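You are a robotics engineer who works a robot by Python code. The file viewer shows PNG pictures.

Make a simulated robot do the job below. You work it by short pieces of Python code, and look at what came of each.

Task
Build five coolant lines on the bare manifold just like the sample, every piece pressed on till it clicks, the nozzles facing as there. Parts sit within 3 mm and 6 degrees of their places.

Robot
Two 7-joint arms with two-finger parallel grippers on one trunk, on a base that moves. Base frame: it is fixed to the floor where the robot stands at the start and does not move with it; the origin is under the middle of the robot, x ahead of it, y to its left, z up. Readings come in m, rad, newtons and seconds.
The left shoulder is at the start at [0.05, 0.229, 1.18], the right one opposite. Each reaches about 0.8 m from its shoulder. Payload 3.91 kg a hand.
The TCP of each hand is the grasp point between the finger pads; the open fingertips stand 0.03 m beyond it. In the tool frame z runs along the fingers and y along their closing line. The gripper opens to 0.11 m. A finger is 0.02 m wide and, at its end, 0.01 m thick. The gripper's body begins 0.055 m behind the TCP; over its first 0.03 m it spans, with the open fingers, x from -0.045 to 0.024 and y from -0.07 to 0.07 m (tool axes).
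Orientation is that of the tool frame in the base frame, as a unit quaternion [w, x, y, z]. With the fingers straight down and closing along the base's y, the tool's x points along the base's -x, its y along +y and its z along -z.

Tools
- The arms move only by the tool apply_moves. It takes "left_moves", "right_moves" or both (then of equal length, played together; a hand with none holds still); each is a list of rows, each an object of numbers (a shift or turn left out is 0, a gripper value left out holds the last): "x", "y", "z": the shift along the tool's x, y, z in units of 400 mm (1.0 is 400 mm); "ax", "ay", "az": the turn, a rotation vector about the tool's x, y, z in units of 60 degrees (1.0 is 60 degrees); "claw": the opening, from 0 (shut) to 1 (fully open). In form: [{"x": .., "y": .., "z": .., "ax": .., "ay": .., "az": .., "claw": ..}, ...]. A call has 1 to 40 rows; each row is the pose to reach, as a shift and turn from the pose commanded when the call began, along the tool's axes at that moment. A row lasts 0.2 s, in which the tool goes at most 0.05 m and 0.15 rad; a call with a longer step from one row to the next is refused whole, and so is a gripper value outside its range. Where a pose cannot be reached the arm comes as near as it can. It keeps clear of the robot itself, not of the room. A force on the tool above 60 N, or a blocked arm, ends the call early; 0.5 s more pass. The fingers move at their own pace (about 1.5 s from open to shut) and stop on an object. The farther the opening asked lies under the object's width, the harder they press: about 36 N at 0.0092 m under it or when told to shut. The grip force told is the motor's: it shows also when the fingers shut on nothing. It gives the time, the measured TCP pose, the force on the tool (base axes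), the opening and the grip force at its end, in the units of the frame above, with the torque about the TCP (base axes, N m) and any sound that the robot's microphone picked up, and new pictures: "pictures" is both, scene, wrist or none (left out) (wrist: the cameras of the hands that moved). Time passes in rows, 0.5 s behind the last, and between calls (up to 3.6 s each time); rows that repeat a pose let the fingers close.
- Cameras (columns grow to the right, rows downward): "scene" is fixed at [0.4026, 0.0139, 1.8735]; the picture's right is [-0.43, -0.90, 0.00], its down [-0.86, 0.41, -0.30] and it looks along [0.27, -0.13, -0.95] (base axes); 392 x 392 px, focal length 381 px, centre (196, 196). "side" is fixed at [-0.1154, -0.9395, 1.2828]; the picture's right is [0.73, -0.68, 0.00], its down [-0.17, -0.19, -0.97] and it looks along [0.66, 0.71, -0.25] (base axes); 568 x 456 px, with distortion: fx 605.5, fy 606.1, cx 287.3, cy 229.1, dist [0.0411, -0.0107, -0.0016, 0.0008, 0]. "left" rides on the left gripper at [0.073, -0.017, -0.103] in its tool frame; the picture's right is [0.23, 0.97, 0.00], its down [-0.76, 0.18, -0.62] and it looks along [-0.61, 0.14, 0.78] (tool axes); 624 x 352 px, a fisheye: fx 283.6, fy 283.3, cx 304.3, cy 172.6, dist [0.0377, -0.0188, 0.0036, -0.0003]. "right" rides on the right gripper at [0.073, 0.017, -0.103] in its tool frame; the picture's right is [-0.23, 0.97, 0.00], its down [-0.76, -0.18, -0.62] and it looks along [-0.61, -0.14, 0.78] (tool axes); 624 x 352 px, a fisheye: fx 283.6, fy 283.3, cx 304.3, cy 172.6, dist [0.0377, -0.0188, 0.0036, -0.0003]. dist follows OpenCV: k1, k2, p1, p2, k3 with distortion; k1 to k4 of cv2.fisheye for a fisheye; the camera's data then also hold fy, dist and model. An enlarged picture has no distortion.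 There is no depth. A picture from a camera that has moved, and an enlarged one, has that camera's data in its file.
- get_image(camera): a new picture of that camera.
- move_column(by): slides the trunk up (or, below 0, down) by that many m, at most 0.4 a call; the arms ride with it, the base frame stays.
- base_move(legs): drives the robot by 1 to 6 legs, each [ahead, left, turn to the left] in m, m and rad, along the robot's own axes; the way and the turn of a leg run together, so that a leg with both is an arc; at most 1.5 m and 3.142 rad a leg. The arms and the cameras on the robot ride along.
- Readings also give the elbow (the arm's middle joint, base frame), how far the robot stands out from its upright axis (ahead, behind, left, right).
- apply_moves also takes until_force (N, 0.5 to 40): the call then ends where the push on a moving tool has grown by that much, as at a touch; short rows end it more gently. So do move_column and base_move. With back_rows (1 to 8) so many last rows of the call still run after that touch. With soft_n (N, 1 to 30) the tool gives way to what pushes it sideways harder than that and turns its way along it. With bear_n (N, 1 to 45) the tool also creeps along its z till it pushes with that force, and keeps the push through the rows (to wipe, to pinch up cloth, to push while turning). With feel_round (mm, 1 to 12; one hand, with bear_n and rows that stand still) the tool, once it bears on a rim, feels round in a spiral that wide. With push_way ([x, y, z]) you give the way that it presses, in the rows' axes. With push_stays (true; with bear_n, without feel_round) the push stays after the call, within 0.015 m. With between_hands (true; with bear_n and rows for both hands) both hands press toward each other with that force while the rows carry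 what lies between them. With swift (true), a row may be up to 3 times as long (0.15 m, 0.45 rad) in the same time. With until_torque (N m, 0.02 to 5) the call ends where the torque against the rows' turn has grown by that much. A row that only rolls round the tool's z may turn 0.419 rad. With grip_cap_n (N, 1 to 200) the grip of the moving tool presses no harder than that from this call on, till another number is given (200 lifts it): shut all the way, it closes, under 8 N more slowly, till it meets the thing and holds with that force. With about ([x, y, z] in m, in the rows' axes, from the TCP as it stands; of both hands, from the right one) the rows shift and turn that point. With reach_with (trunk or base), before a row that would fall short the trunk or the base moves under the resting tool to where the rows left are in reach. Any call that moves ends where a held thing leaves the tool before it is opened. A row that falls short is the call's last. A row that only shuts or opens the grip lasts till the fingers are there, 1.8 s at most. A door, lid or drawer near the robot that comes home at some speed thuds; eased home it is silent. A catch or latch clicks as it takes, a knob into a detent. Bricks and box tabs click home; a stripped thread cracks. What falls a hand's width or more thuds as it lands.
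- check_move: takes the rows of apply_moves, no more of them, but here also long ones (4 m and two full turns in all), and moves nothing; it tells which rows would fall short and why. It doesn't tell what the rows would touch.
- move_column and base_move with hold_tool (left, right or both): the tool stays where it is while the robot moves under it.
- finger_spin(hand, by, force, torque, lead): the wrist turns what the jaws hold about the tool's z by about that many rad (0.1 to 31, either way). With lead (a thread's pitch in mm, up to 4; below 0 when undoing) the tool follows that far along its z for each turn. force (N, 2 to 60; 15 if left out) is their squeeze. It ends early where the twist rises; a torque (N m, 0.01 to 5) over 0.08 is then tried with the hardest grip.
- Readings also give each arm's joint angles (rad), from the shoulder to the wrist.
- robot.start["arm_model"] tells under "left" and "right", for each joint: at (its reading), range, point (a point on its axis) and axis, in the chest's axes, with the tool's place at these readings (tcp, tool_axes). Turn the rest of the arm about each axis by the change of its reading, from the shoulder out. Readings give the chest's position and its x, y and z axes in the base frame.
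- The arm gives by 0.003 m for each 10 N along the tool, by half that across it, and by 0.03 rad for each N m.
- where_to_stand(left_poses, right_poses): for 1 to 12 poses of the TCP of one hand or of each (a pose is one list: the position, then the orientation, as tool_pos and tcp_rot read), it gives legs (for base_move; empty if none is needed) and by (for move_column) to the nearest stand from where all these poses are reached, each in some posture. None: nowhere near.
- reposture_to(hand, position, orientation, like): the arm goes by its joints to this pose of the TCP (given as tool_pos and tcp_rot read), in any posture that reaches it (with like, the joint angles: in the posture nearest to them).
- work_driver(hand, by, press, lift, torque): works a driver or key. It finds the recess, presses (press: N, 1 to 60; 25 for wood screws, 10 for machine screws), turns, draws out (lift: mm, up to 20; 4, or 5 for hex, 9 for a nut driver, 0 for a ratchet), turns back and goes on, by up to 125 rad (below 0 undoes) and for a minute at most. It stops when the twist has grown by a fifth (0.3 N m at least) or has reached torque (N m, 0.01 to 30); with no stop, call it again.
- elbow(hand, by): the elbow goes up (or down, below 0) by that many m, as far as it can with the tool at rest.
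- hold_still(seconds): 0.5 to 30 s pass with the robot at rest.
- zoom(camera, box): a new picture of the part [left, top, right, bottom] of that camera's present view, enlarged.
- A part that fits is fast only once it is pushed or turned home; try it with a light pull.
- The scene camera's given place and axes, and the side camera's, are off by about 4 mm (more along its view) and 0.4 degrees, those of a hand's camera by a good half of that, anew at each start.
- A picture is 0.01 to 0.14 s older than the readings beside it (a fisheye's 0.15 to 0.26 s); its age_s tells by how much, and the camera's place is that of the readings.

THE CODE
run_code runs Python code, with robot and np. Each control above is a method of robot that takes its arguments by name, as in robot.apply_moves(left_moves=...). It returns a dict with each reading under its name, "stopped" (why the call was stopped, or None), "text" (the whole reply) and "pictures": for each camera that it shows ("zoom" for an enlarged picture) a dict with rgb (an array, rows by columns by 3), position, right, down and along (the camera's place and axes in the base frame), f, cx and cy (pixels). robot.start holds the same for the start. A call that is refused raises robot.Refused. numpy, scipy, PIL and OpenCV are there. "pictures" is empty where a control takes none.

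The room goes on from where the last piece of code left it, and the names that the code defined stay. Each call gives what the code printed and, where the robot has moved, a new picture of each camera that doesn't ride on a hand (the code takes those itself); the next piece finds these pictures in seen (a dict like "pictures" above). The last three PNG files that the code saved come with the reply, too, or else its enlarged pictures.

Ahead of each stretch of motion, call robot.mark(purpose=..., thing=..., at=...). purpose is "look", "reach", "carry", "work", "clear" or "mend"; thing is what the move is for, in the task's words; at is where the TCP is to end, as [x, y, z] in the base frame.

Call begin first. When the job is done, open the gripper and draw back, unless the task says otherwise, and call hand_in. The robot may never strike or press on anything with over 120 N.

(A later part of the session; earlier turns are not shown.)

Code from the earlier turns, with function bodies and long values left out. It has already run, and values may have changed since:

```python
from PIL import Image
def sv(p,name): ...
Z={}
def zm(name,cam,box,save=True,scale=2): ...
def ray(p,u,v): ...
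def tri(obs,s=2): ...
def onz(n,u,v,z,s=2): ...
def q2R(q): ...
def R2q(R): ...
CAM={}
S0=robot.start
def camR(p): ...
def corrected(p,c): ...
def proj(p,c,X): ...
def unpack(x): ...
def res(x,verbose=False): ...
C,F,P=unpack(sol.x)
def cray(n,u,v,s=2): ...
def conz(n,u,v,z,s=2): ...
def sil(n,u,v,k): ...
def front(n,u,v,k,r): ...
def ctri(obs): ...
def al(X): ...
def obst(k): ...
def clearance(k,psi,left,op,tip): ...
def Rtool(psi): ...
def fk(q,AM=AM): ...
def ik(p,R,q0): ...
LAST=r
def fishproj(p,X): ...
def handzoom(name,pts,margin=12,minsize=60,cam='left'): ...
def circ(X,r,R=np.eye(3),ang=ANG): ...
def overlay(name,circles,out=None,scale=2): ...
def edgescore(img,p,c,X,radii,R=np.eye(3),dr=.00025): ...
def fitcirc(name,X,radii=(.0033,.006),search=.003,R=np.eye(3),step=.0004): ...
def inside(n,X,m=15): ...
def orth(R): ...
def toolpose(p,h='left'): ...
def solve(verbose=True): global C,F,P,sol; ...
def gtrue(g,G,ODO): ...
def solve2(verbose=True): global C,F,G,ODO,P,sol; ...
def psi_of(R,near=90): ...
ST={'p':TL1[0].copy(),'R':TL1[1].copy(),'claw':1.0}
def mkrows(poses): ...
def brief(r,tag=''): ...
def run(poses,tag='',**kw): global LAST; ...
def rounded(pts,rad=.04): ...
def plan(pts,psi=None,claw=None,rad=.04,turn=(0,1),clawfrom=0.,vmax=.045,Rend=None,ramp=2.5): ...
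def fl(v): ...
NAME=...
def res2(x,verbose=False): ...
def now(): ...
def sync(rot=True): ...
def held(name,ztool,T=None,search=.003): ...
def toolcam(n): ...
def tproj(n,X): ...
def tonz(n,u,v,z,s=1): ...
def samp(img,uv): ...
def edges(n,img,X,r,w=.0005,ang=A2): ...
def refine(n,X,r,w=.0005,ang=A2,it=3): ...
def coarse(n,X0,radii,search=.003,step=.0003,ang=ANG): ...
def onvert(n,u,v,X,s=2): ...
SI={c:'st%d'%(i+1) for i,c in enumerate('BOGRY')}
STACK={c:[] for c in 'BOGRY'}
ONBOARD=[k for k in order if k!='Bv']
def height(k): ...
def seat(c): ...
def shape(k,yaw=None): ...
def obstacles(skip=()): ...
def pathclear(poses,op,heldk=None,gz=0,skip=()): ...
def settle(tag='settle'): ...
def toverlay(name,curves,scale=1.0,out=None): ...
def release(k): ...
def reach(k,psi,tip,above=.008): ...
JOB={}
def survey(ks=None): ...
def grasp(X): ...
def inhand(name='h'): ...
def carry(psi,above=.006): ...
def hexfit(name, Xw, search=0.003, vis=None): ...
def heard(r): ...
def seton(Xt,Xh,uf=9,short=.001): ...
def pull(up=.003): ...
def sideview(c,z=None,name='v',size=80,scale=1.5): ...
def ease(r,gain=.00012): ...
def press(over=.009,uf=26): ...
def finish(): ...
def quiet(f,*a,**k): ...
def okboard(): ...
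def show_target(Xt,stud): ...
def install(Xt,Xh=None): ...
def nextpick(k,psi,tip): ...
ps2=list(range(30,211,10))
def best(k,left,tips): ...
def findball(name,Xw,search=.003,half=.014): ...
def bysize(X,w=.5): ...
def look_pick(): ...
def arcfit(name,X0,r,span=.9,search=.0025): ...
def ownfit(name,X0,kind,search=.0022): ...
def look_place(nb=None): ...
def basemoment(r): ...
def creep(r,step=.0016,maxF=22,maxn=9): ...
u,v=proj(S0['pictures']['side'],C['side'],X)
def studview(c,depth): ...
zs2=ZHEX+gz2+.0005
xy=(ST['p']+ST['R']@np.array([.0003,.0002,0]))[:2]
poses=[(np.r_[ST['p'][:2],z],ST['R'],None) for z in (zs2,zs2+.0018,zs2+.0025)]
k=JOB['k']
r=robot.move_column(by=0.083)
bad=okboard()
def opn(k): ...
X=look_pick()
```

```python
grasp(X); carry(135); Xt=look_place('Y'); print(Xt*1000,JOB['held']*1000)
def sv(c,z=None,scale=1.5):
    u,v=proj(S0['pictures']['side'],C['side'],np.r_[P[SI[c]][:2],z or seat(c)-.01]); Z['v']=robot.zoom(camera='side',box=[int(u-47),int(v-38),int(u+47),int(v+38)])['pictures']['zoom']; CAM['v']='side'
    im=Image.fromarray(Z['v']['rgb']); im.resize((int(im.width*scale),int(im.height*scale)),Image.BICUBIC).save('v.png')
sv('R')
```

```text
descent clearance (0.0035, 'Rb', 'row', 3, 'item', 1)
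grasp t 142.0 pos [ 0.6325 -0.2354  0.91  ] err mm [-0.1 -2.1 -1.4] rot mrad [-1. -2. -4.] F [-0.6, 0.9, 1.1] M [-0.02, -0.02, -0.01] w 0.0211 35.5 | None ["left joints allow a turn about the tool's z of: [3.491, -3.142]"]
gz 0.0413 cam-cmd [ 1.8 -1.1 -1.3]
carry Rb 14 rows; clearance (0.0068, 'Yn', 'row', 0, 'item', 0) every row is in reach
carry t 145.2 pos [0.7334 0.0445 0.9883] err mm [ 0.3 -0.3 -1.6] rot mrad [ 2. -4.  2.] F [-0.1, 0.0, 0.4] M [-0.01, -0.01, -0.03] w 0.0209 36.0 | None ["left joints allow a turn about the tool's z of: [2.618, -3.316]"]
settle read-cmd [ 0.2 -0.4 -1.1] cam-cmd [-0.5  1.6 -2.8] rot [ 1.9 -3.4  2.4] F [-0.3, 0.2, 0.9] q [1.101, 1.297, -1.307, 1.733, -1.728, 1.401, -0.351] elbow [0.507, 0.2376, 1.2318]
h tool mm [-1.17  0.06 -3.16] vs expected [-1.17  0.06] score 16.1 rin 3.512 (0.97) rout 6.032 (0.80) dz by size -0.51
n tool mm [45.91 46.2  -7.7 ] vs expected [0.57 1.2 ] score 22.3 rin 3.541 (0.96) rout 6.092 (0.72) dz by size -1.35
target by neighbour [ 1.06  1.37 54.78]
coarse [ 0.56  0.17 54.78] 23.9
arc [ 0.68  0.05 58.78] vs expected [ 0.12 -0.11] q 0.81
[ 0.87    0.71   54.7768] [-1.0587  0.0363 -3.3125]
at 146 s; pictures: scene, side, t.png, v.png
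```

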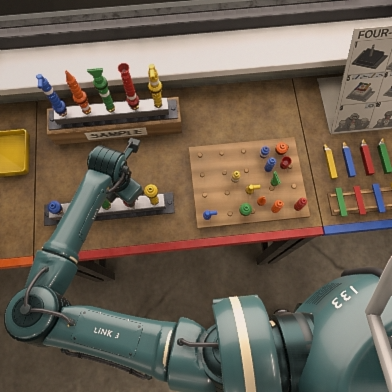

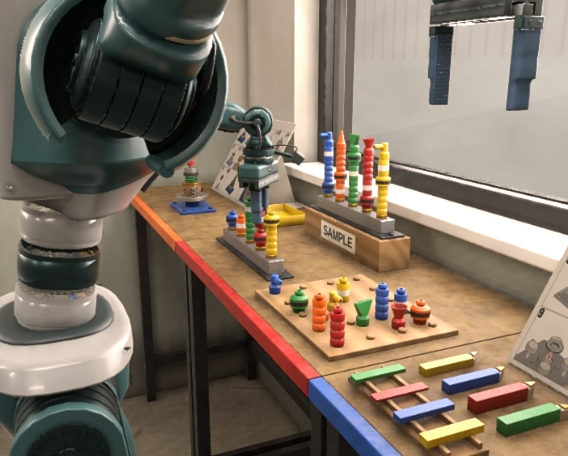

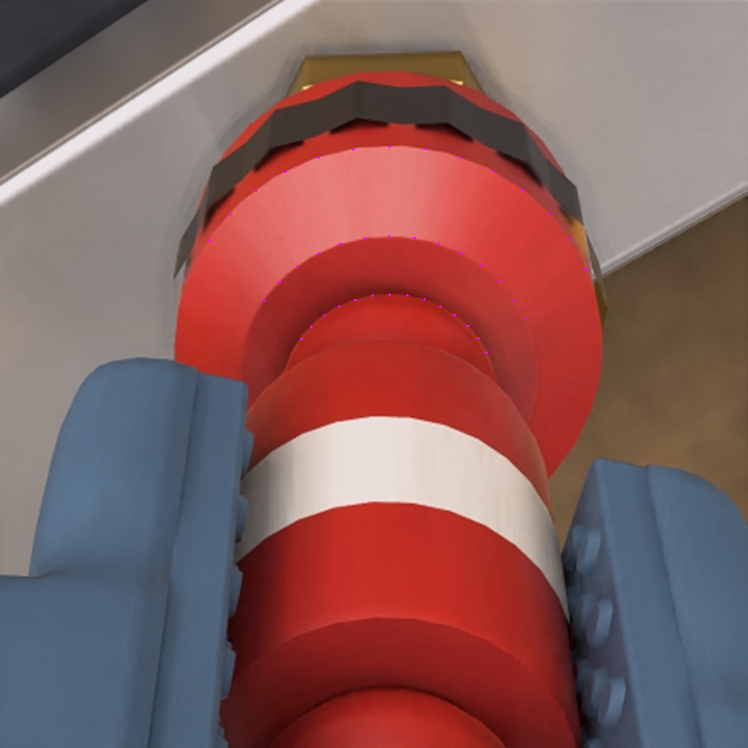

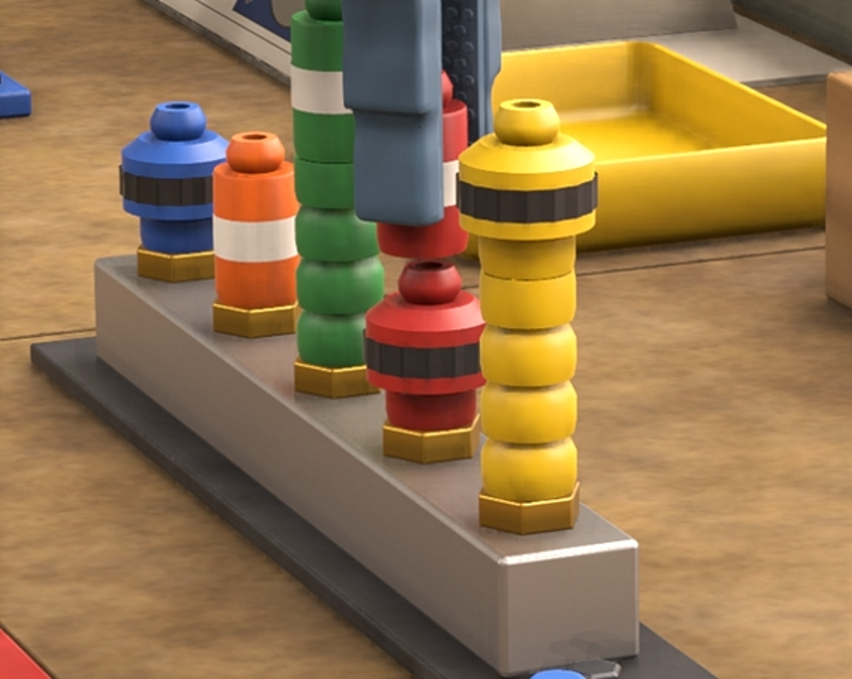

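```python
def gentle(shift,first=.0015):
    k=JOB['k']; c=k[0]; zs=seat(c)+JOB['gz']; JOB['zs']=zs; xy=(ST['p']+ST['R']@np.r_[shift[:2],0])[:2]; z0=ST['p'][2]; print('shift mm',(np.array(shift[:2])*1000).round(2))
    robot.mark(purpose='work',thing=NAME[k],at=fl(np.r_[P[SI[c]][:2],zs]))
    w=np.array([.10,.28,.5,.7,.87,1.]); poses=[(np.r_[xy,z0+(zs+first-z0)*wi],ST['R'],None) for wi in w]
    r=run(poses,'set on',until_force=7); print('   base moment',basemoment(r).round(2)); assert not r['stopped'],'met something while setting on'
    r=creep(r,step=.0025,maxF=14,maxn=5); hs=' '.join(heard(r)); assert 'snap' in hs and 'pop' not in hs,'no clean snap'
    zn=ST['p'][2]+max(r['left_wrist_force'][2],0)*.0005; Fxy=np.array(r['left_wrist_force'][:2]); e=np.clip(Fxy*.0001,-.0004,.0004) if np.linalg.norm(Fxy)>1.5 else np.zeros(2)
    z0=ST['p'][2]; poses=[(np.r_[ST['p'][:2]+e,z0+(zn+.0022-z0)*wi],ST['R'],None) for wi in (.55,.9,1)]
    r=run(poses,'pull'); print('   base moment',basemoment(r).round(2)); assert not heard(r),'sound in pull'
    assert r['left_wrist_force'][2]<-1.6,'pull not felt'
    return r
gentle([.0017,0]); sv('R')
```

```text
shift mm [1.7 0. ]
set on t 147.2 pos [0.7331 0.0442 0.9782] err mm [-0.6  0.5  1.7] rot mrad [0. 3. 1.] F [-2.2, 2.0, 1.3] M [0.09, 0.11, 0.0] w 0.0209 36.4 | None ["left joints allow a turn about the tool's z of: [2.618, -3.316]"]
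   base moment [-0.05 -0.05]
creep t 147.6 pos [0.7344 0.044  0.9764] err mm [0.9 0.  2.4] rot mrad [1. 0. 1.] F [-2.5, 1.8, 2.7] M [0.06, 0.13, 0.01] w 0.0209 36.1 | None ["left joints allow a turn about the tool's z of: [2.618, -3.316]"]
   base moment [-0.07 -0.05] cmd-zs -1.0
creep t 148.2 pos [0.733  0.044  0.9764] err mm [-0.2 -0.2  4.9] rot mrad [1. 0. 1.] F [-4.3, 3.0, 5.5] M [0.04, 0.12, 0.0] w 0.0209 35.6 | None ["left joints allow a turn about the tool's z of: [2.618, -3.316]", 'heard: snap']
   base moment [-0.18 -0.19] cmd-zs -3.5
pull t 148.9 pos [0.7329 0.044  0.9764] err mm [ 0.1 -0.5 -0.1] rot mrad [1. 0. 1.] F [-1.3, 2.6, -3.3] M [0.02, 0.06, 0.02] w 0.0209 35.8 | None ["left joints allow a turn about the tool's z of: [2.618, -3.316]"]
   base moment [-0.17 -0.03]
at 149 s; pictures: scene, side, v.png
```

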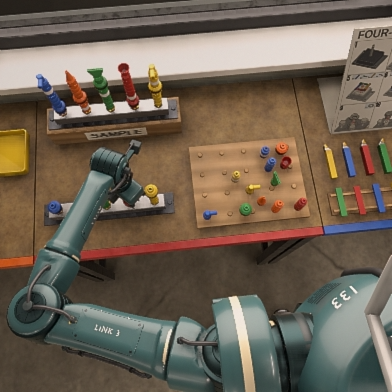

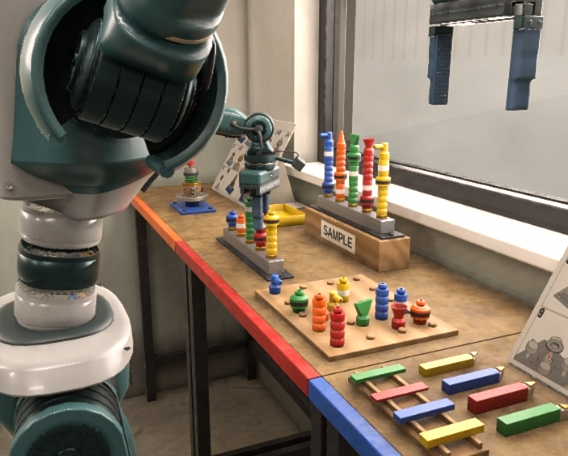

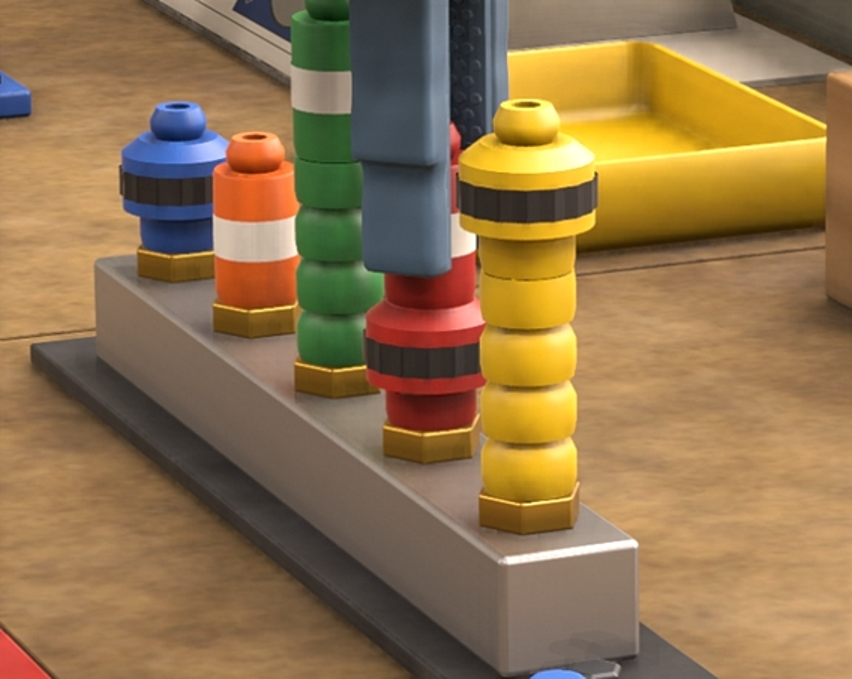

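```python
X=nextpick('Bh',50,.014)
```

```text
release t 150.7 pos [0.7323 0.0429 1.0193] err mm [-0.5 -1.6  1.1] rot mrad [-1. -3.  1.] F [-0.3, 0.7, -0.5] M [0.01, 0.03, -0.03] w 0.0316 0.1 | None ["left joints allow a turn about the tool's z of: [2.618, -3.316]"]
changed or hidden: {}
reach Bh 16 rows; clearance (0.0108, 'Bh', 'row', 15, 'item', 1) every row is in reach
hover t 154.3 pos [ 0.6699 -0.3436  0.9735] err mm [1.  0.9 3.7] rot mrad [-2. -1. -3.] F [-0.6, 0.1, 0.4] M [0.0, -0.05, 0.01] w 0.0297 0.0 | None ["left joints allow a turn about the tool's z of: [1.745, -4.538]"]
settle read-cmd [0.9 0.9 4. ] cam-cmd [2.8 0.9 2.3] rot [-1.7 -2.2 -2. ] F [0.3, -0.3, -0.3] q [1.257, 0.255, -1.464, 1.372, -1.874, 1.532, -1.164] elbow [0.6111, -0.0459, 1.1846]
a2 tool mm [ 1.9   0.31 40.24] vs expected [0.34 0.19] score 20.0 rin 3.462 (0.95) rout 6.028 (0.47) dz by size 0.33
at 155 s; pictures: scene, side, a.png
```

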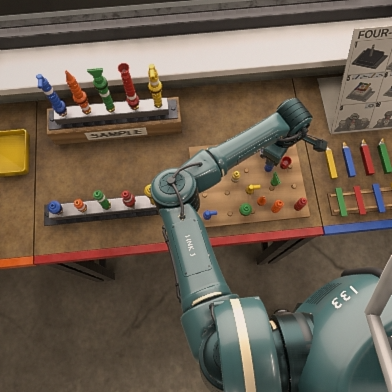

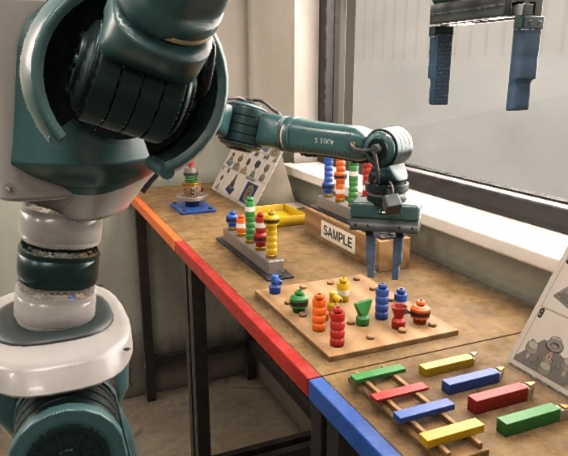

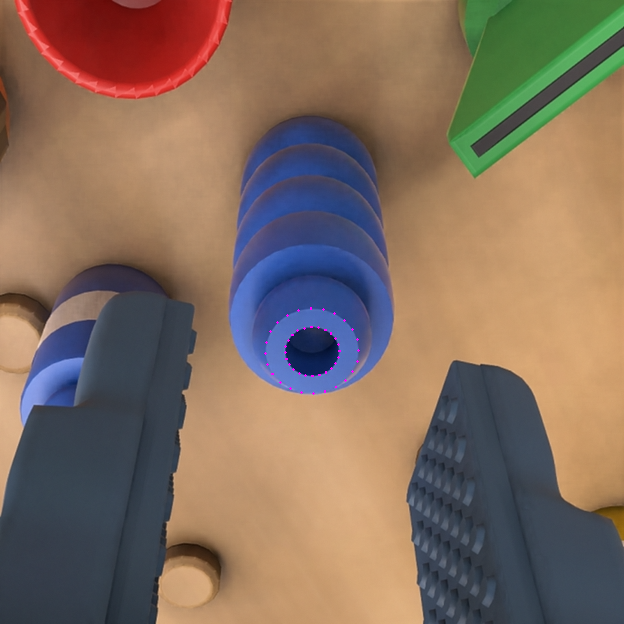

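```python
grasp(X); carry(55); Xt=look_place('O'); print(Xt*1000,JOB['held']*1000); sv('B')
```

```text
descent clearance (0.0035, 'Bh', 'row', 5, 'item', 3)
grasp t 156.8 pos [ 0.6659 -0.3457  0.914 ] err mm [-3.  -1.2  0.6] rot mrad [-2. -1. -3.] F [0.8, -0.3, -0.5] M [0.0, 0.04, 0.02] w 0.0211 35.9 | None ["left joints allow a turn about the tool's z of: [1.745, -4.538]"]
gz 0.0439 cam-cmd [-0.3 -1.1 -1.2]
carry Bh 20 rows; clearance (0.0093, 'Rn', 'row', 0, 'item', 3) every row is in reach
carry t 161.2 pos [0.7937 0.2258 0.9907] err mm [-3.6  0.  -1.8] rot mrad [-2. -1. -5.] F [0.4, -0.2, 0.0] M [0.0, -0.02, 0.0] w 0.0211 36.0 | None ["left joints allow a turn about the tool's z of: [0.524, -5.236]"]
settle read-cmd [-3.7 -0.4 -1.5] cam-cmd [-1.3 -1.3 -2.2] rot [-0.4 -0.5 -3.6] F [0.0, -0.7, -0.6] q [1.114, 1.332, -1.276, 1.136, -1.602, 1.389, -2.393] elbow [0.5018, 0.2465, 1.2365]
h tool mm [ -2.63   0.07 -18.53] vs expected [-2.63  0.07] score 8.3 rin 3.501 (0.96) rout 6.021 (0.70) dz by size -0.23
n tool mm [ 49.78 -37.36  43.91] vs expected [-0.65 -0.09] score 22.6 rin 3.489 (0.97) rout 5.996 (0.95) dz by size 0.16
target by neighbour [-2.56 -0.68 57.41]
coarse [-2.56 -0.68 57.41] 24.0
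arc [-2.51 -0.44 61.41] vs expected [0.05 0.24] q 0.84
[-2.5363 -0.5585 57.4074] [ -2.5667   0.0561 -18.5998]
at 162 s; pictures: scene, side, t.png, v.png
```

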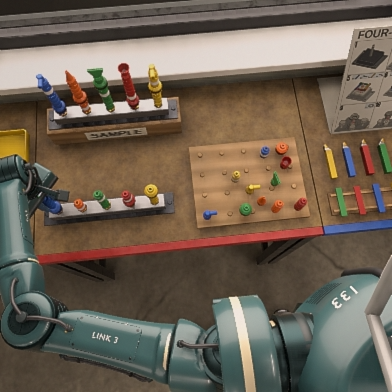

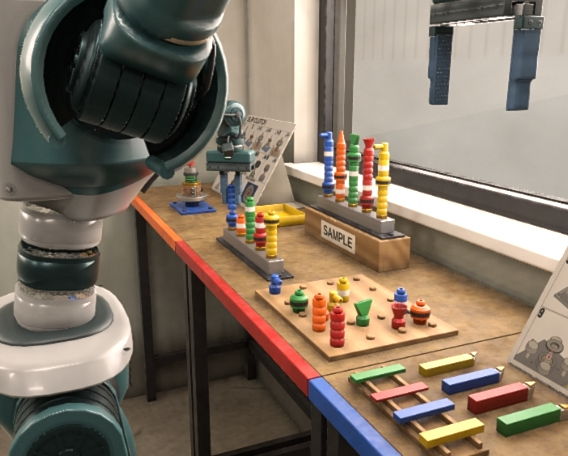

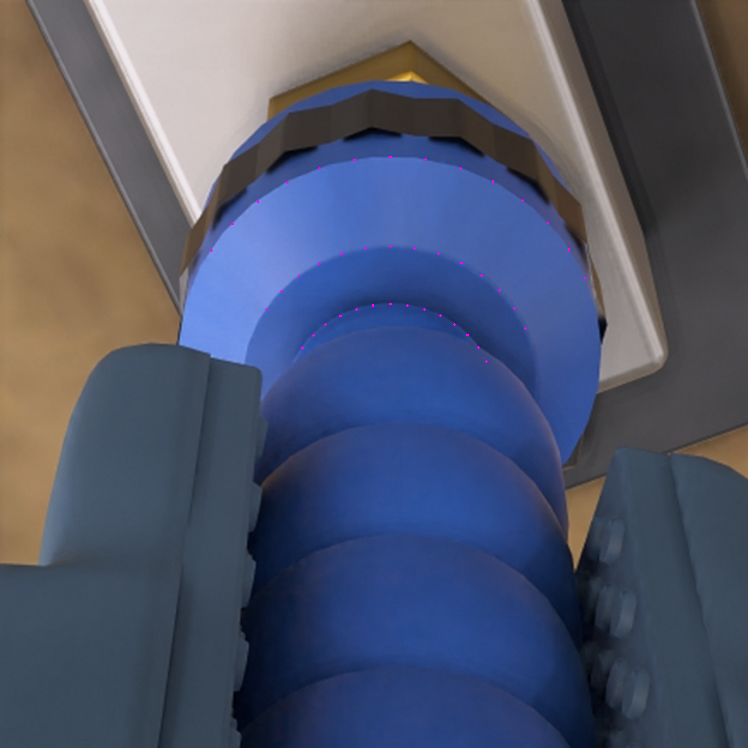

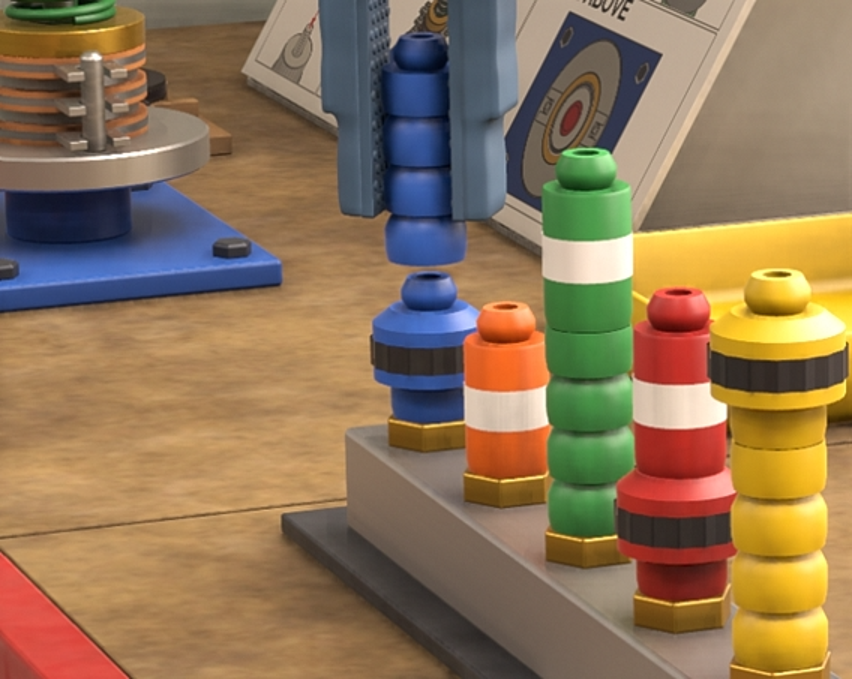

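```python
def creep(r,step=.0025,maxF=14,maxn=5):
    for i in range(maxn+2):
        if heard(r) or r['left_wrist_force'][2]>maxF: break
        Fxy=np.array(r['left_wrist_force'][:2]); n=np.linalg.norm(Fxy); e=np.clip(Fxy*.00022,-.0008,.0008) if n>1.2 else np.zeros(2)
        r=run([(ST['p']+np.r_[e,-step if (n<2.5 or i>=2) else -.0005],ST['R'],None)],'creep'); print('   base moment',basemoment(r).round(2),'cmd-zs',round((ST['p'][2]-JOB['zs'])*1000,1))
    return r
def gentle(shift,first=.0015,soft=None):
    k=JOB['k']; c=k[0]; zs=seat(c)+JOB['gz']; JOB['zs']=zs; xy=(ST['p']+ST['R']@np.r_[shift[:2],0])[:2]; z0=ST['p'][2]; print('shift mm',(np.array(shift[:2])*1000).round(2))
    robot.mark(purpose='work',thing=NAME[k],at=fl(np.r_[P[SI[c]][:2],zs]))
    w=np.array([.10,.26,.42,.58,.74,.88,1.]); poses=[(np.r_[xy,z0+(zs+first-z0)*wi],ST['R'],None) for wi in w]
    kw=dict(until_force=7); 
    if soft: kw['soft_n']=soft
    r=run(poses,'set on',**kw); print('   base moment',basemoment(r).round(2)); assert not r['stopped'],'met something while setting on'
    return home(r)
def home(r):
    r=creep(r); hs=' '.join(heard(r)); assert 'snap' in hs and 'pop' not in hs,'no clean snap'
    zn=ST['p'][2]+max(r['left_wrist_force'][2],0)*.0005; Fxy=np.array(r['left_wrist_force'][:2]); e=np.clip(Fxy*.00012,-.0005,.0005) if np.linalg.norm(Fxy)>1.5 else np.zeros(2)
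    z0=ST['p'][2]; poses=[(np.r_[ST['p'][:2]+e,z0+(zn+.0022-z0)*wi],ST['R'],None) for wi in (.55,.9,1)]
    r=run(poses,'pull'); print('   base moment',basemoment(r).round(2)); assert not heard(r),'sound in pull'
    assert r['left_wrist_force'][2]<-1.6,'pull not felt'
    return r
gentle([0,-.0005],soft=1.5); sv('B')
```

```text
shift mm [ 0.  -0.5]
set on t 163.6 pos [0.7948 0.2233 0.9797] err mm [-0.9 -1.4  0.6] rot mrad [-2. -0. -4.] F [0.6, 0.1, -1.0] M [-0.01, -0.02, 0.0] w 0.0211 36.0 | None ["left joints allow a turn about the tool's z of: [0.524, -5.411]"]
   base moment [-0.02  0.02]
creep t 164.1 pos [0.7951 0.2244 0.9792] err mm [-0.6 -0.3  2.6] rot mrad [ 1. -4. -0.] F [1.1, 1.3, 2.3] M [0.1, -0.05, 0.04] w 0.0211 36.0 | None ["left joints allow a turn about the tool's z of: [0.524, -5.411]"]
   base moment [0.   0.03] cmd-zs -1.0
creep t 164.6 pos [0.7946 0.2236 0.9799] err mm [-1.4 -1.4  5.8] rot mrad [ 1. -2. -0.] F [0.5, 1.4, 5.6] M [0.04, 0.01, -0.02] w 0.0211 35.9 | None ["left joints allow a turn about the tool's z of: [0.524, -5.411]", 'heard: snap']
   base moment [-0.06  0.05] cmd-zs -3.5
pull t 165.2 pos [0.7948 0.2237 0.98  ] err mm [-1.2 -1.3  0.9] rot mrad [ 1.  5. -2.] F [-1.3, 0.5, -3.8] M [0.02, -0.04, -0.01] w 0.0211 35.9 | None ["left joints allow a turn about the tool's z of: [0.524, -5.411]"]
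   base moment [-0.02 -0.14]
at 165 s; pictures: scene, side, v.png
```

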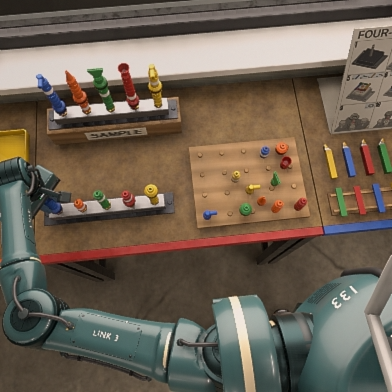

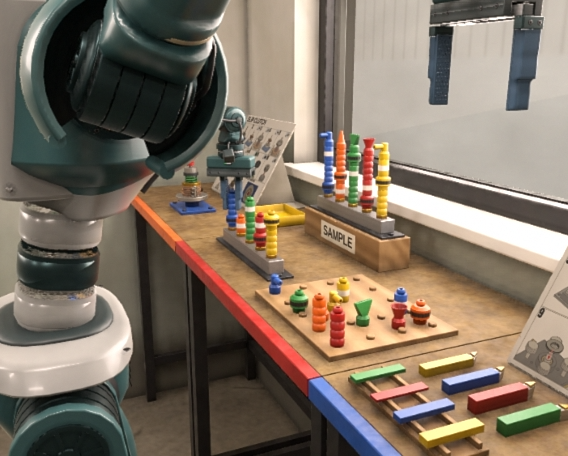

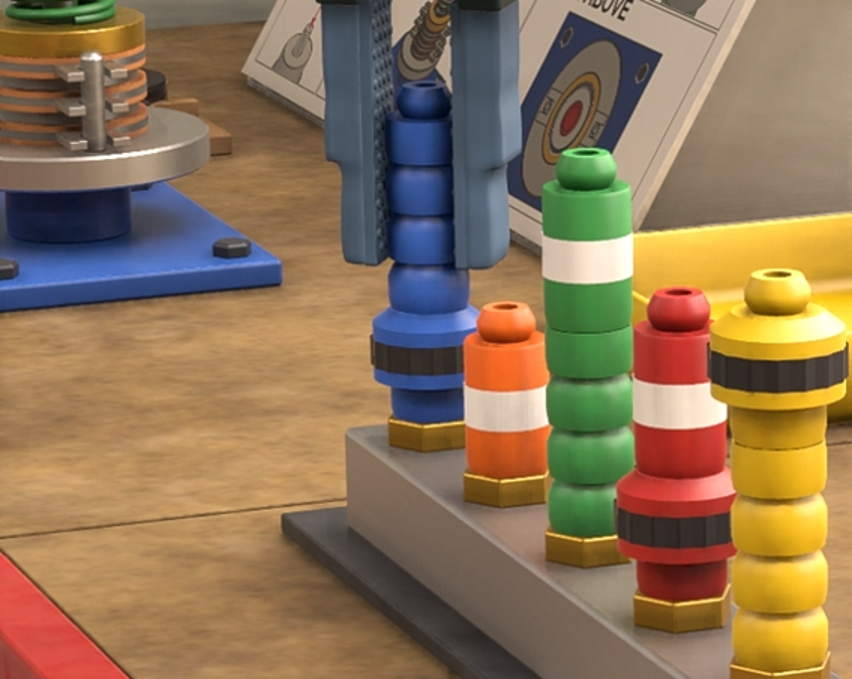

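```python
print(' '.join('%3d'%p for p in ps2)); print(' '.join('%3d'%round(clearance('Ov',p,ONBOARD,.041,.010)[0]*1000) for p in ps2))
X=nextpick('Ov',43,.010)
```

```text
30  40  50  60  70  80  90 100 110 120 130 140 150 160 170 180 190 200 210
  6   9   7   1  -4  -6  -5  -5  -6  -3   3   8  10   7   4   5   6   5   6
release t 167.4 pos [0.7979 0.2244 1.0369] err mm [ 1.9 -0.6  0.8] rot mrad [-1.  4. -2.] F [0.5, 0.1, -0.1] M [0.03, -0.01, -0.01] w 0.0322 0.0 | None ["left joints allow a turn about the tool's z of: [0.524, -5.236]"]
changed or hidden: {}
reach Ov 18 rows; clearance (0.014, 'Bb', 'row', 17, 'item', 0) every row is in reach
hover t 171.6 pos [ 0.6997 -0.4007  0.9489] err mm [-1.1 -0.   1.7] rot mrad [ 0. -2. -3.] F [0.2, -0.1, 0.0] M [-0.01, 0.02, 0.03] w 0.0411 0.1 | None ["left joints allow a turn about the tool's z of: [1.571, -4.712]"]
settle read-cmd [-1.  -0.2  1.6] cam-cmd [-0.3 -1.6  0.6] rot [ 0.9 -2.7 -1.6] F [0.5, 0.6, 0.0] q [1.241, 0.0, -1.438, 0.927, -1.915, 1.477, -1.473] elbow [0.587, -0.1201, 1.1754]
a2 tool mm [-0.61  0.83 39.08] vs expected [0.07 0.41] score 21.1 rin 3.467 (0.96) rout 5.970 (0.74) dz by size 0.90
at 172 s; pictures: scene, side, a.png
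```

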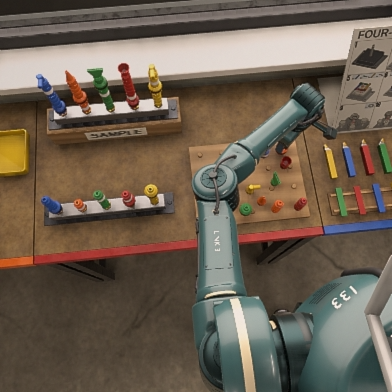

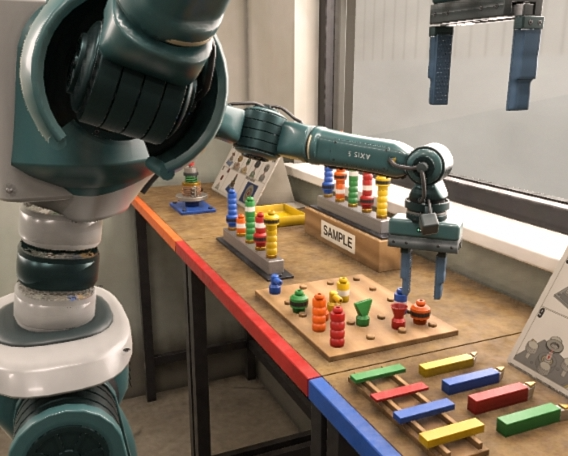

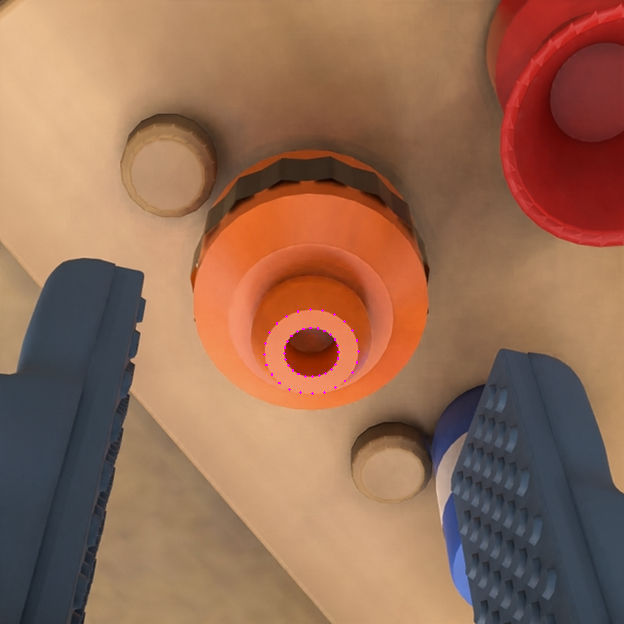

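```python
grasp(X); carry(66); Xt=look_place(); print(Xt*1000,JOB['held']*1000); sv('O')
```

```text
descent clearance (0.0039, 'Ov', 'row', 3, 'item', 0)
grasp t 173.7 pos [ 0.6997 -0.401   0.9079] err mm [-1.1 -0.3 -1.5] rot mrad [-2.  2. -5.] F [-0.2, -0.2, 1.4] M [-0.01, -0.01, 0.0] w 0.0305 36.2 | None ["left joints allow a turn about the tool's z of: [1.396, -4.712]"]
gz 0.0393 cam-cmd [-1.   0.2 -1.4]
carry Ov 20 rows; clearance (0.0093, 'Bb', 'row', 0, 'item', 2) every row is in reach
carry t 178.2 pos [0.7734 0.1662 0.9918] err mm [-2.5  0.6 -0.8] rot mrad [ 2.  5. -3.] F [-0.5, -0.6, 0.0] M [-0.01, 0.01, 0.05] w 0.0305 36.1 | None ["left joints allow a turn about the tool's z of: [1.047, -4.887]"]
settle read-cmd [-2.7  0.5 -0.7] cam-cmd [-0.6  1.2 -1.5] rot [ 3.9  3.9 -2.7] F [0.7, 0.1, -0.7] q [1.045, 1.361, -1.218, 1.389, -1.648, 1.396, -1.977] elbow [0.4922, 0.2508, 1.2364]
h tool mm [-0.66 -0.04 -0.51] vs expected [-0.66 -0.04] score 18.6 rin 3.484 (0.97) rout 5.990 (0.63) dz by size 0.22
coarse [-0.78 -2.38 53.37] 14.1
arc [-0.69 -2.4  53.37] vs expected [ 0.09 -0.03] q 0.58
[-0.6892 -2.4046 53.3715] [-0.7069 -0.0308 -0.4451]
at 179 s; pictures: scene, side, t.png, v.png
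```

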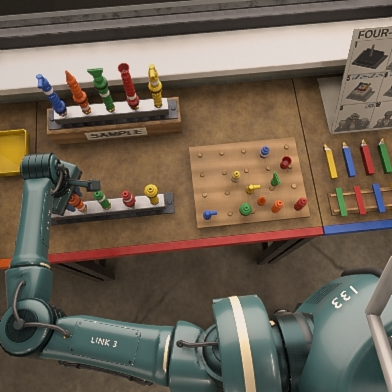

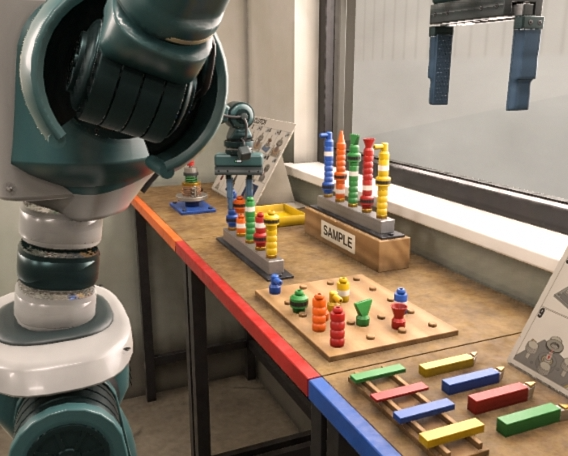

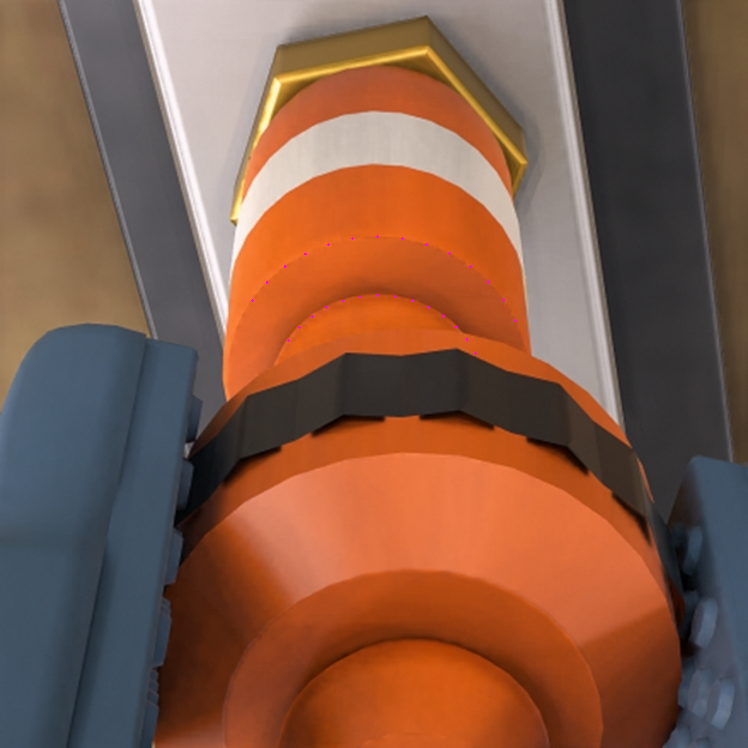

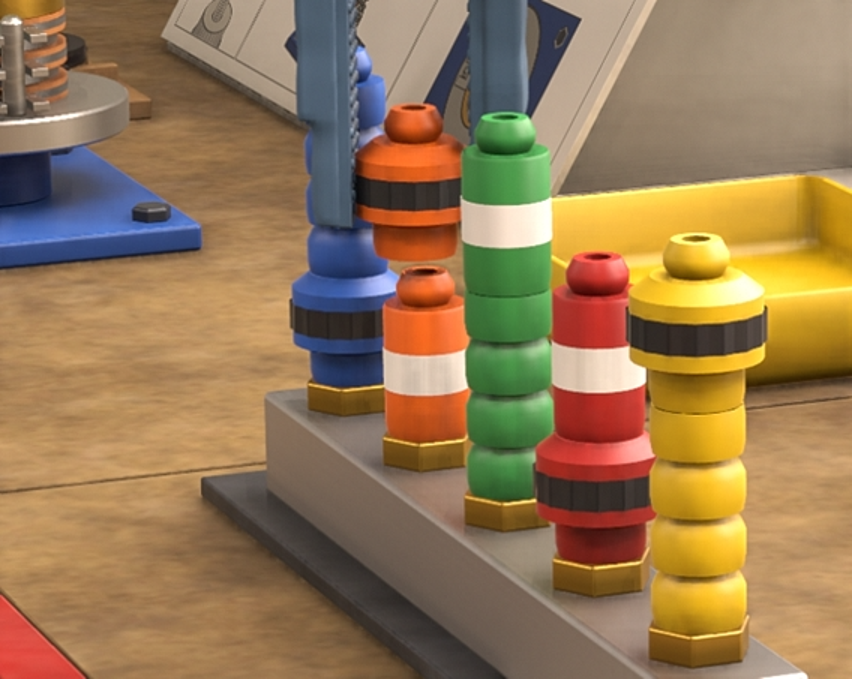

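```python
def creep(r,step=.0025,maxF=14,maxn=5):
    for i in range(maxn+2):
        Fz=r['left_wrist_force'][2]
        if heard(r) or Fz>maxF: break
        Fxy=np.array(r['left_wrist_force'][:2]); n=np.linalg.norm(Fxy); e=np.clip(Fxy*.00022,-.0008,.0008) if n>1.2 else np.zeros(2)
        if n>=2.5 and i<2: dz=[.0004]
        elif ST['p'][2]-JOB['zs']>0 and Fz<2: dz=[.0022,.0044]
        else: dz=[.002]
        r=run([(ST['p']+np.r_[e,-d],ST['R'],None) for d in dz],'press'); print('   base moment',basemoment(r).round(2),'cmd-zs',round((ST['p'][2]-JOB['zs'])*1000,1))
    return r
gentle([0,-.0021],soft=1.5); sv('O')
X=nextpick('Bb',58,.011)
```

```text
shift mm [ 0.  -2.1]
set on t 180.4 pos [0.7765 0.1645 0.9808] err mm [ 0.3 -0.3  1.6] rot mrad [ 1.  4. -2.] F [-0.8, 0.3, 1.0] M [0.01, 0.02, 0.01] w 0.0305 36.1 | None ["left joints allow a turn about the tool's z of: [0.873, -4.887]"]
   base moment [-0.01 -0.04]
press t 181.0 pos [0.7753 0.1652 0.978 ] err mm [-0.9  0.4  3.2] rot mrad [ 1. -3.  2.] F [0.4, 0.0, 6.2] M [-0.01, 0.02, 0.0] w 0.0305 35.8 | None ["left joints allow a turn about the tool's z of: [1.047, -4.887]", 'heard: snap']
   base moment [-0.01  0.05] cmd-zs -2.9
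pull t 181.7 pos [0.7754 0.1652 0.978 ] err mm [-0.8  0.4 -2.1] rot mrad [-1.  1. -2.] F [-0.6, 0.6, -4.2] M [-0.02, -0.15, 0.03] w 0.0305 36.3 | None ["left joints allow a turn about the tool's z of: [1.047, -4.887]"]
   base moment [-0.06 -0.19]
release t 183.0 pos [0.7743 0.1651 1.019 ] err mm [-1.9  0.3  0.8] rot mrad [ 0. -1.  0.] F [0.1, 0.3, -0.1] M [-0.04, 0.0, 0.0] w 0.0435 0.0 | None ["left joints allow a turn about the tool's z of: [1.047, -4.887]"]
changed or hidden: {}
reach Bb 16 rows; clearance (0.0111, 'Bb', 'row', 15, 'item', 0) every row is in reach
hover t 186.6 pos [ 0.7114 -0.3538  0.954 ] err mm [-0.2 -1.5  2.1] rot mrad [ 1. -4. -1.] F [-1.3, 0.4, -0.3] M [0.01, -0.01, -0.01] w 0.0316 0.1 | None ["left joints allow a turn about the tool's z of: [1.745, -4.538]"]
settle read-cmd [-0.1 -1.5  2.2] cam-cmd [ 0.1 -0.4  1.1] rot [ 2.4 -2.9  0.6] F [-0.9, -0.2, -0.6] q [1.194, 0.164, -1.368, 1.117, -1.967, 1.525, -1.208] elbow [0.6038, -0.0747, 1.164]
a2 tool mm [-0.35  1.11 39.19] vs expected [0.01 0.56] score 18.8 rin 3.473 (0.97) rout 6.001 (0.66) dz by size 0.41
at 187 s; pictures: scene, side, v.png, a.png
```

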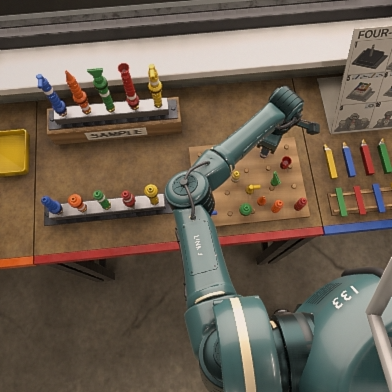

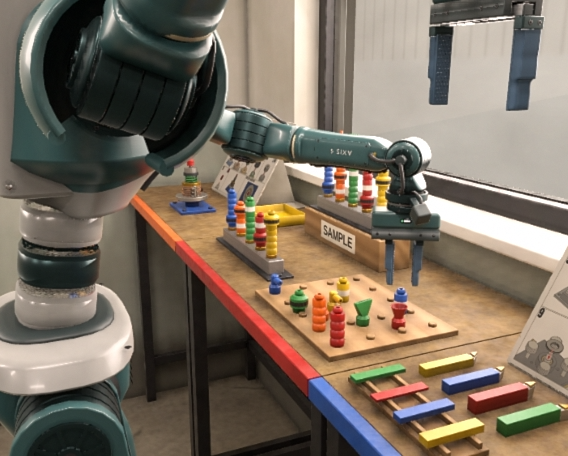

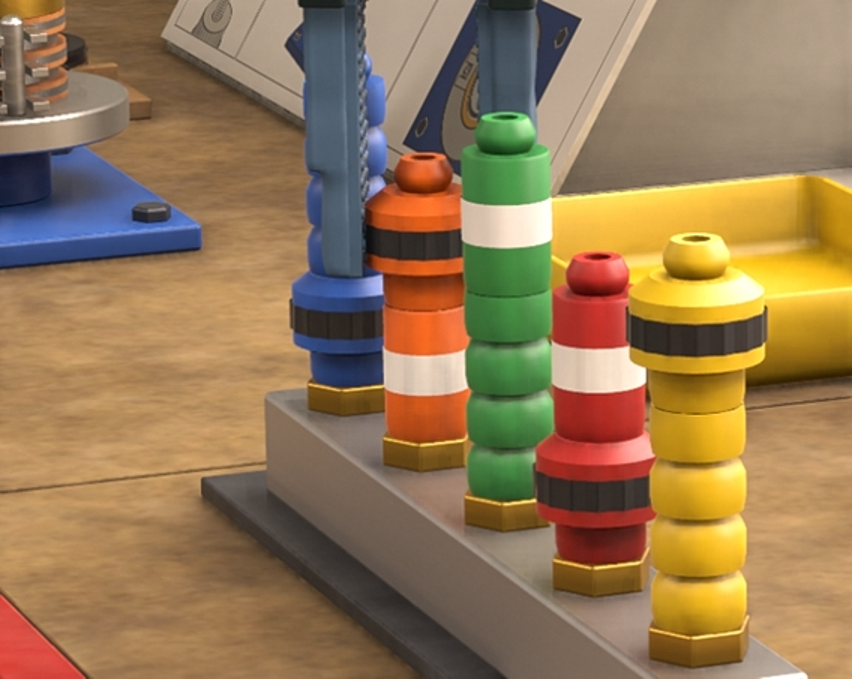

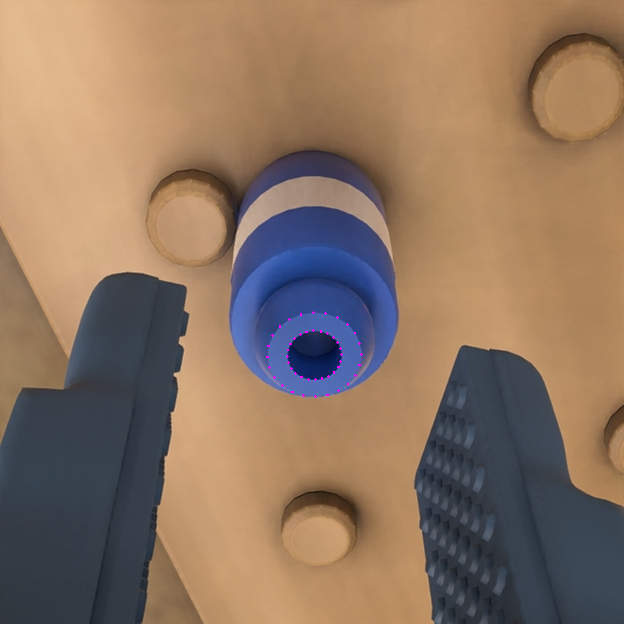

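```python
def armclear(dz=0):
    r=LAST; q=np.array(r['left_joint angles']); Rc=np.array(r['chest axes']).T; pc=np.array(r['chest position'])
    if dz:
        p,R,_=fk(q); q,e=ik(p+[0,0,dz],R,q)
    pts=[pc+Rc@x for x in fk(q)[2]]; S=np.vstack([np.linspace(pts[1],pts[3],20),np.linspace(pts[3],pts[5],20)]); best=[]
    for c in 'BOGRY':
        top=seat(c)+(height(STACK[c][-1]) if STACK[c][-1][1]=='n' else .009); d=np.hypot(np.clip(np.linalg.norm(S[:,:2]-P[SI[c]][:2],axis=1)-.015,0,None),np.clip(S[:,2]-top,0,None)); best.append(round(d.min()-.065,3))
    print('arm clearance',fl(best),'elbow',pts[3].round(3)); return min(best)
def home(r):
    r=creep(r); hs=' '.join(heard(r)); assert 'snap' in hs and 'pop' not in hs,'no clean snap'
    zn=ST['p'][2]+max(r['left_wrist_force'][2],0)*.0005; Fxy=np.array(r['left_wrist_force'][:2]); e=np.clip(Fxy*.00012,-.0005,.0005) if np.linalg.norm(Fxy)>1.5 else np.zeros(2)
    z0=ST['p'][2]; poses=[(np.r_[ST['p'][:2]+e,z0+(zn+.0018-z0)*wi],ST['R'],None) for wi in (.55,.9,1)]
    r=run(poses,'pull'); print('   base moment',basemoment(r).round(2)); assert not heard(r),'sound in pull'
    assert r['left_wrist_force'][2]<-1.6,'pull not felt'
    return r
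assert armclear(-.045)>.02
grasp(X); carry(62); Xt=look_place('O'); print(Xt*1000,JOB['held']*1000); sv('B')
```

```text
arm clearance [0.32, 0.273, 0.209, 0.177, 0.128] elbow [ 0.593 -0.082  1.147]
descent clearance (0.0039, 'Bb', 'row', 1, 'item', 0)
grasp t 188.7 pos [ 0.7107 -0.3516  0.9106] err mm [-0.9  0.7  0.2] rot mrad [-5.  2.  1.] F [-0.3, 0.1, -0.6] M [-0.03, 0.0, -0.02] w 0.0212 36.0 | None ["left joints allow a turn about the tool's z of: [1.745, -4.538]"]
gz 0.0409 cam-cmd [-0.   1.4 -0.7]
carry Bb 19 rows; clearance (0.0279, 'Gb', 'row', 14, 'item', 6) every row is in reach
carry t 193.0 pos [0.7944 0.2269 1.0411] err mm [-2.9  1.1 -2. ] rot mrad [-4. -1. -0.] F [0.8, 0.8, -0.9] M [-0.03, -0.03, 0.02] w 0.0211 35.7 | None ["left joints allow a turn about the tool's z of: [0.698, -5.236]"]
settle read-cmd [-2.8  1.1 -2.1] cam-cmd [-1.2  0.9 -1.1] rot [-3.5 -0.1  0.2] F [0.0, 0.1, -0.3] q [1.107, 1.351, -1.114, 1.164, -1.656, 1.534, -2.269] elbow [0.4932, 0.2483, 1.2434]
h tool mm [-0.25 -0.05 -3.61] vs expected [-0.25 -0.05] score 18.2 rin 3.495 (0.95) rout 6.007 (0.75) dz by size -0.07
n tool mm [ 55.6  -32.26  63.77] vs expected [-0.22 -0.8 ] score 23.3 rin 3.519 (0.96) rout 6.048 (0.94) dz by size -1.26
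target by neighbour [-0.86 -2.33 54.59]
coarse [-1.56 -1.93 54.59] 15.9
arc [-1.54 -1.94 54.59] vs expected [ 0.02 -0.01] q 0.69
[-1.2006 -2.1349 54.5875] [-0.2368 -0.0586 -3.6288]
at 193 s; pictures: scene, side, t.png, v.png
```

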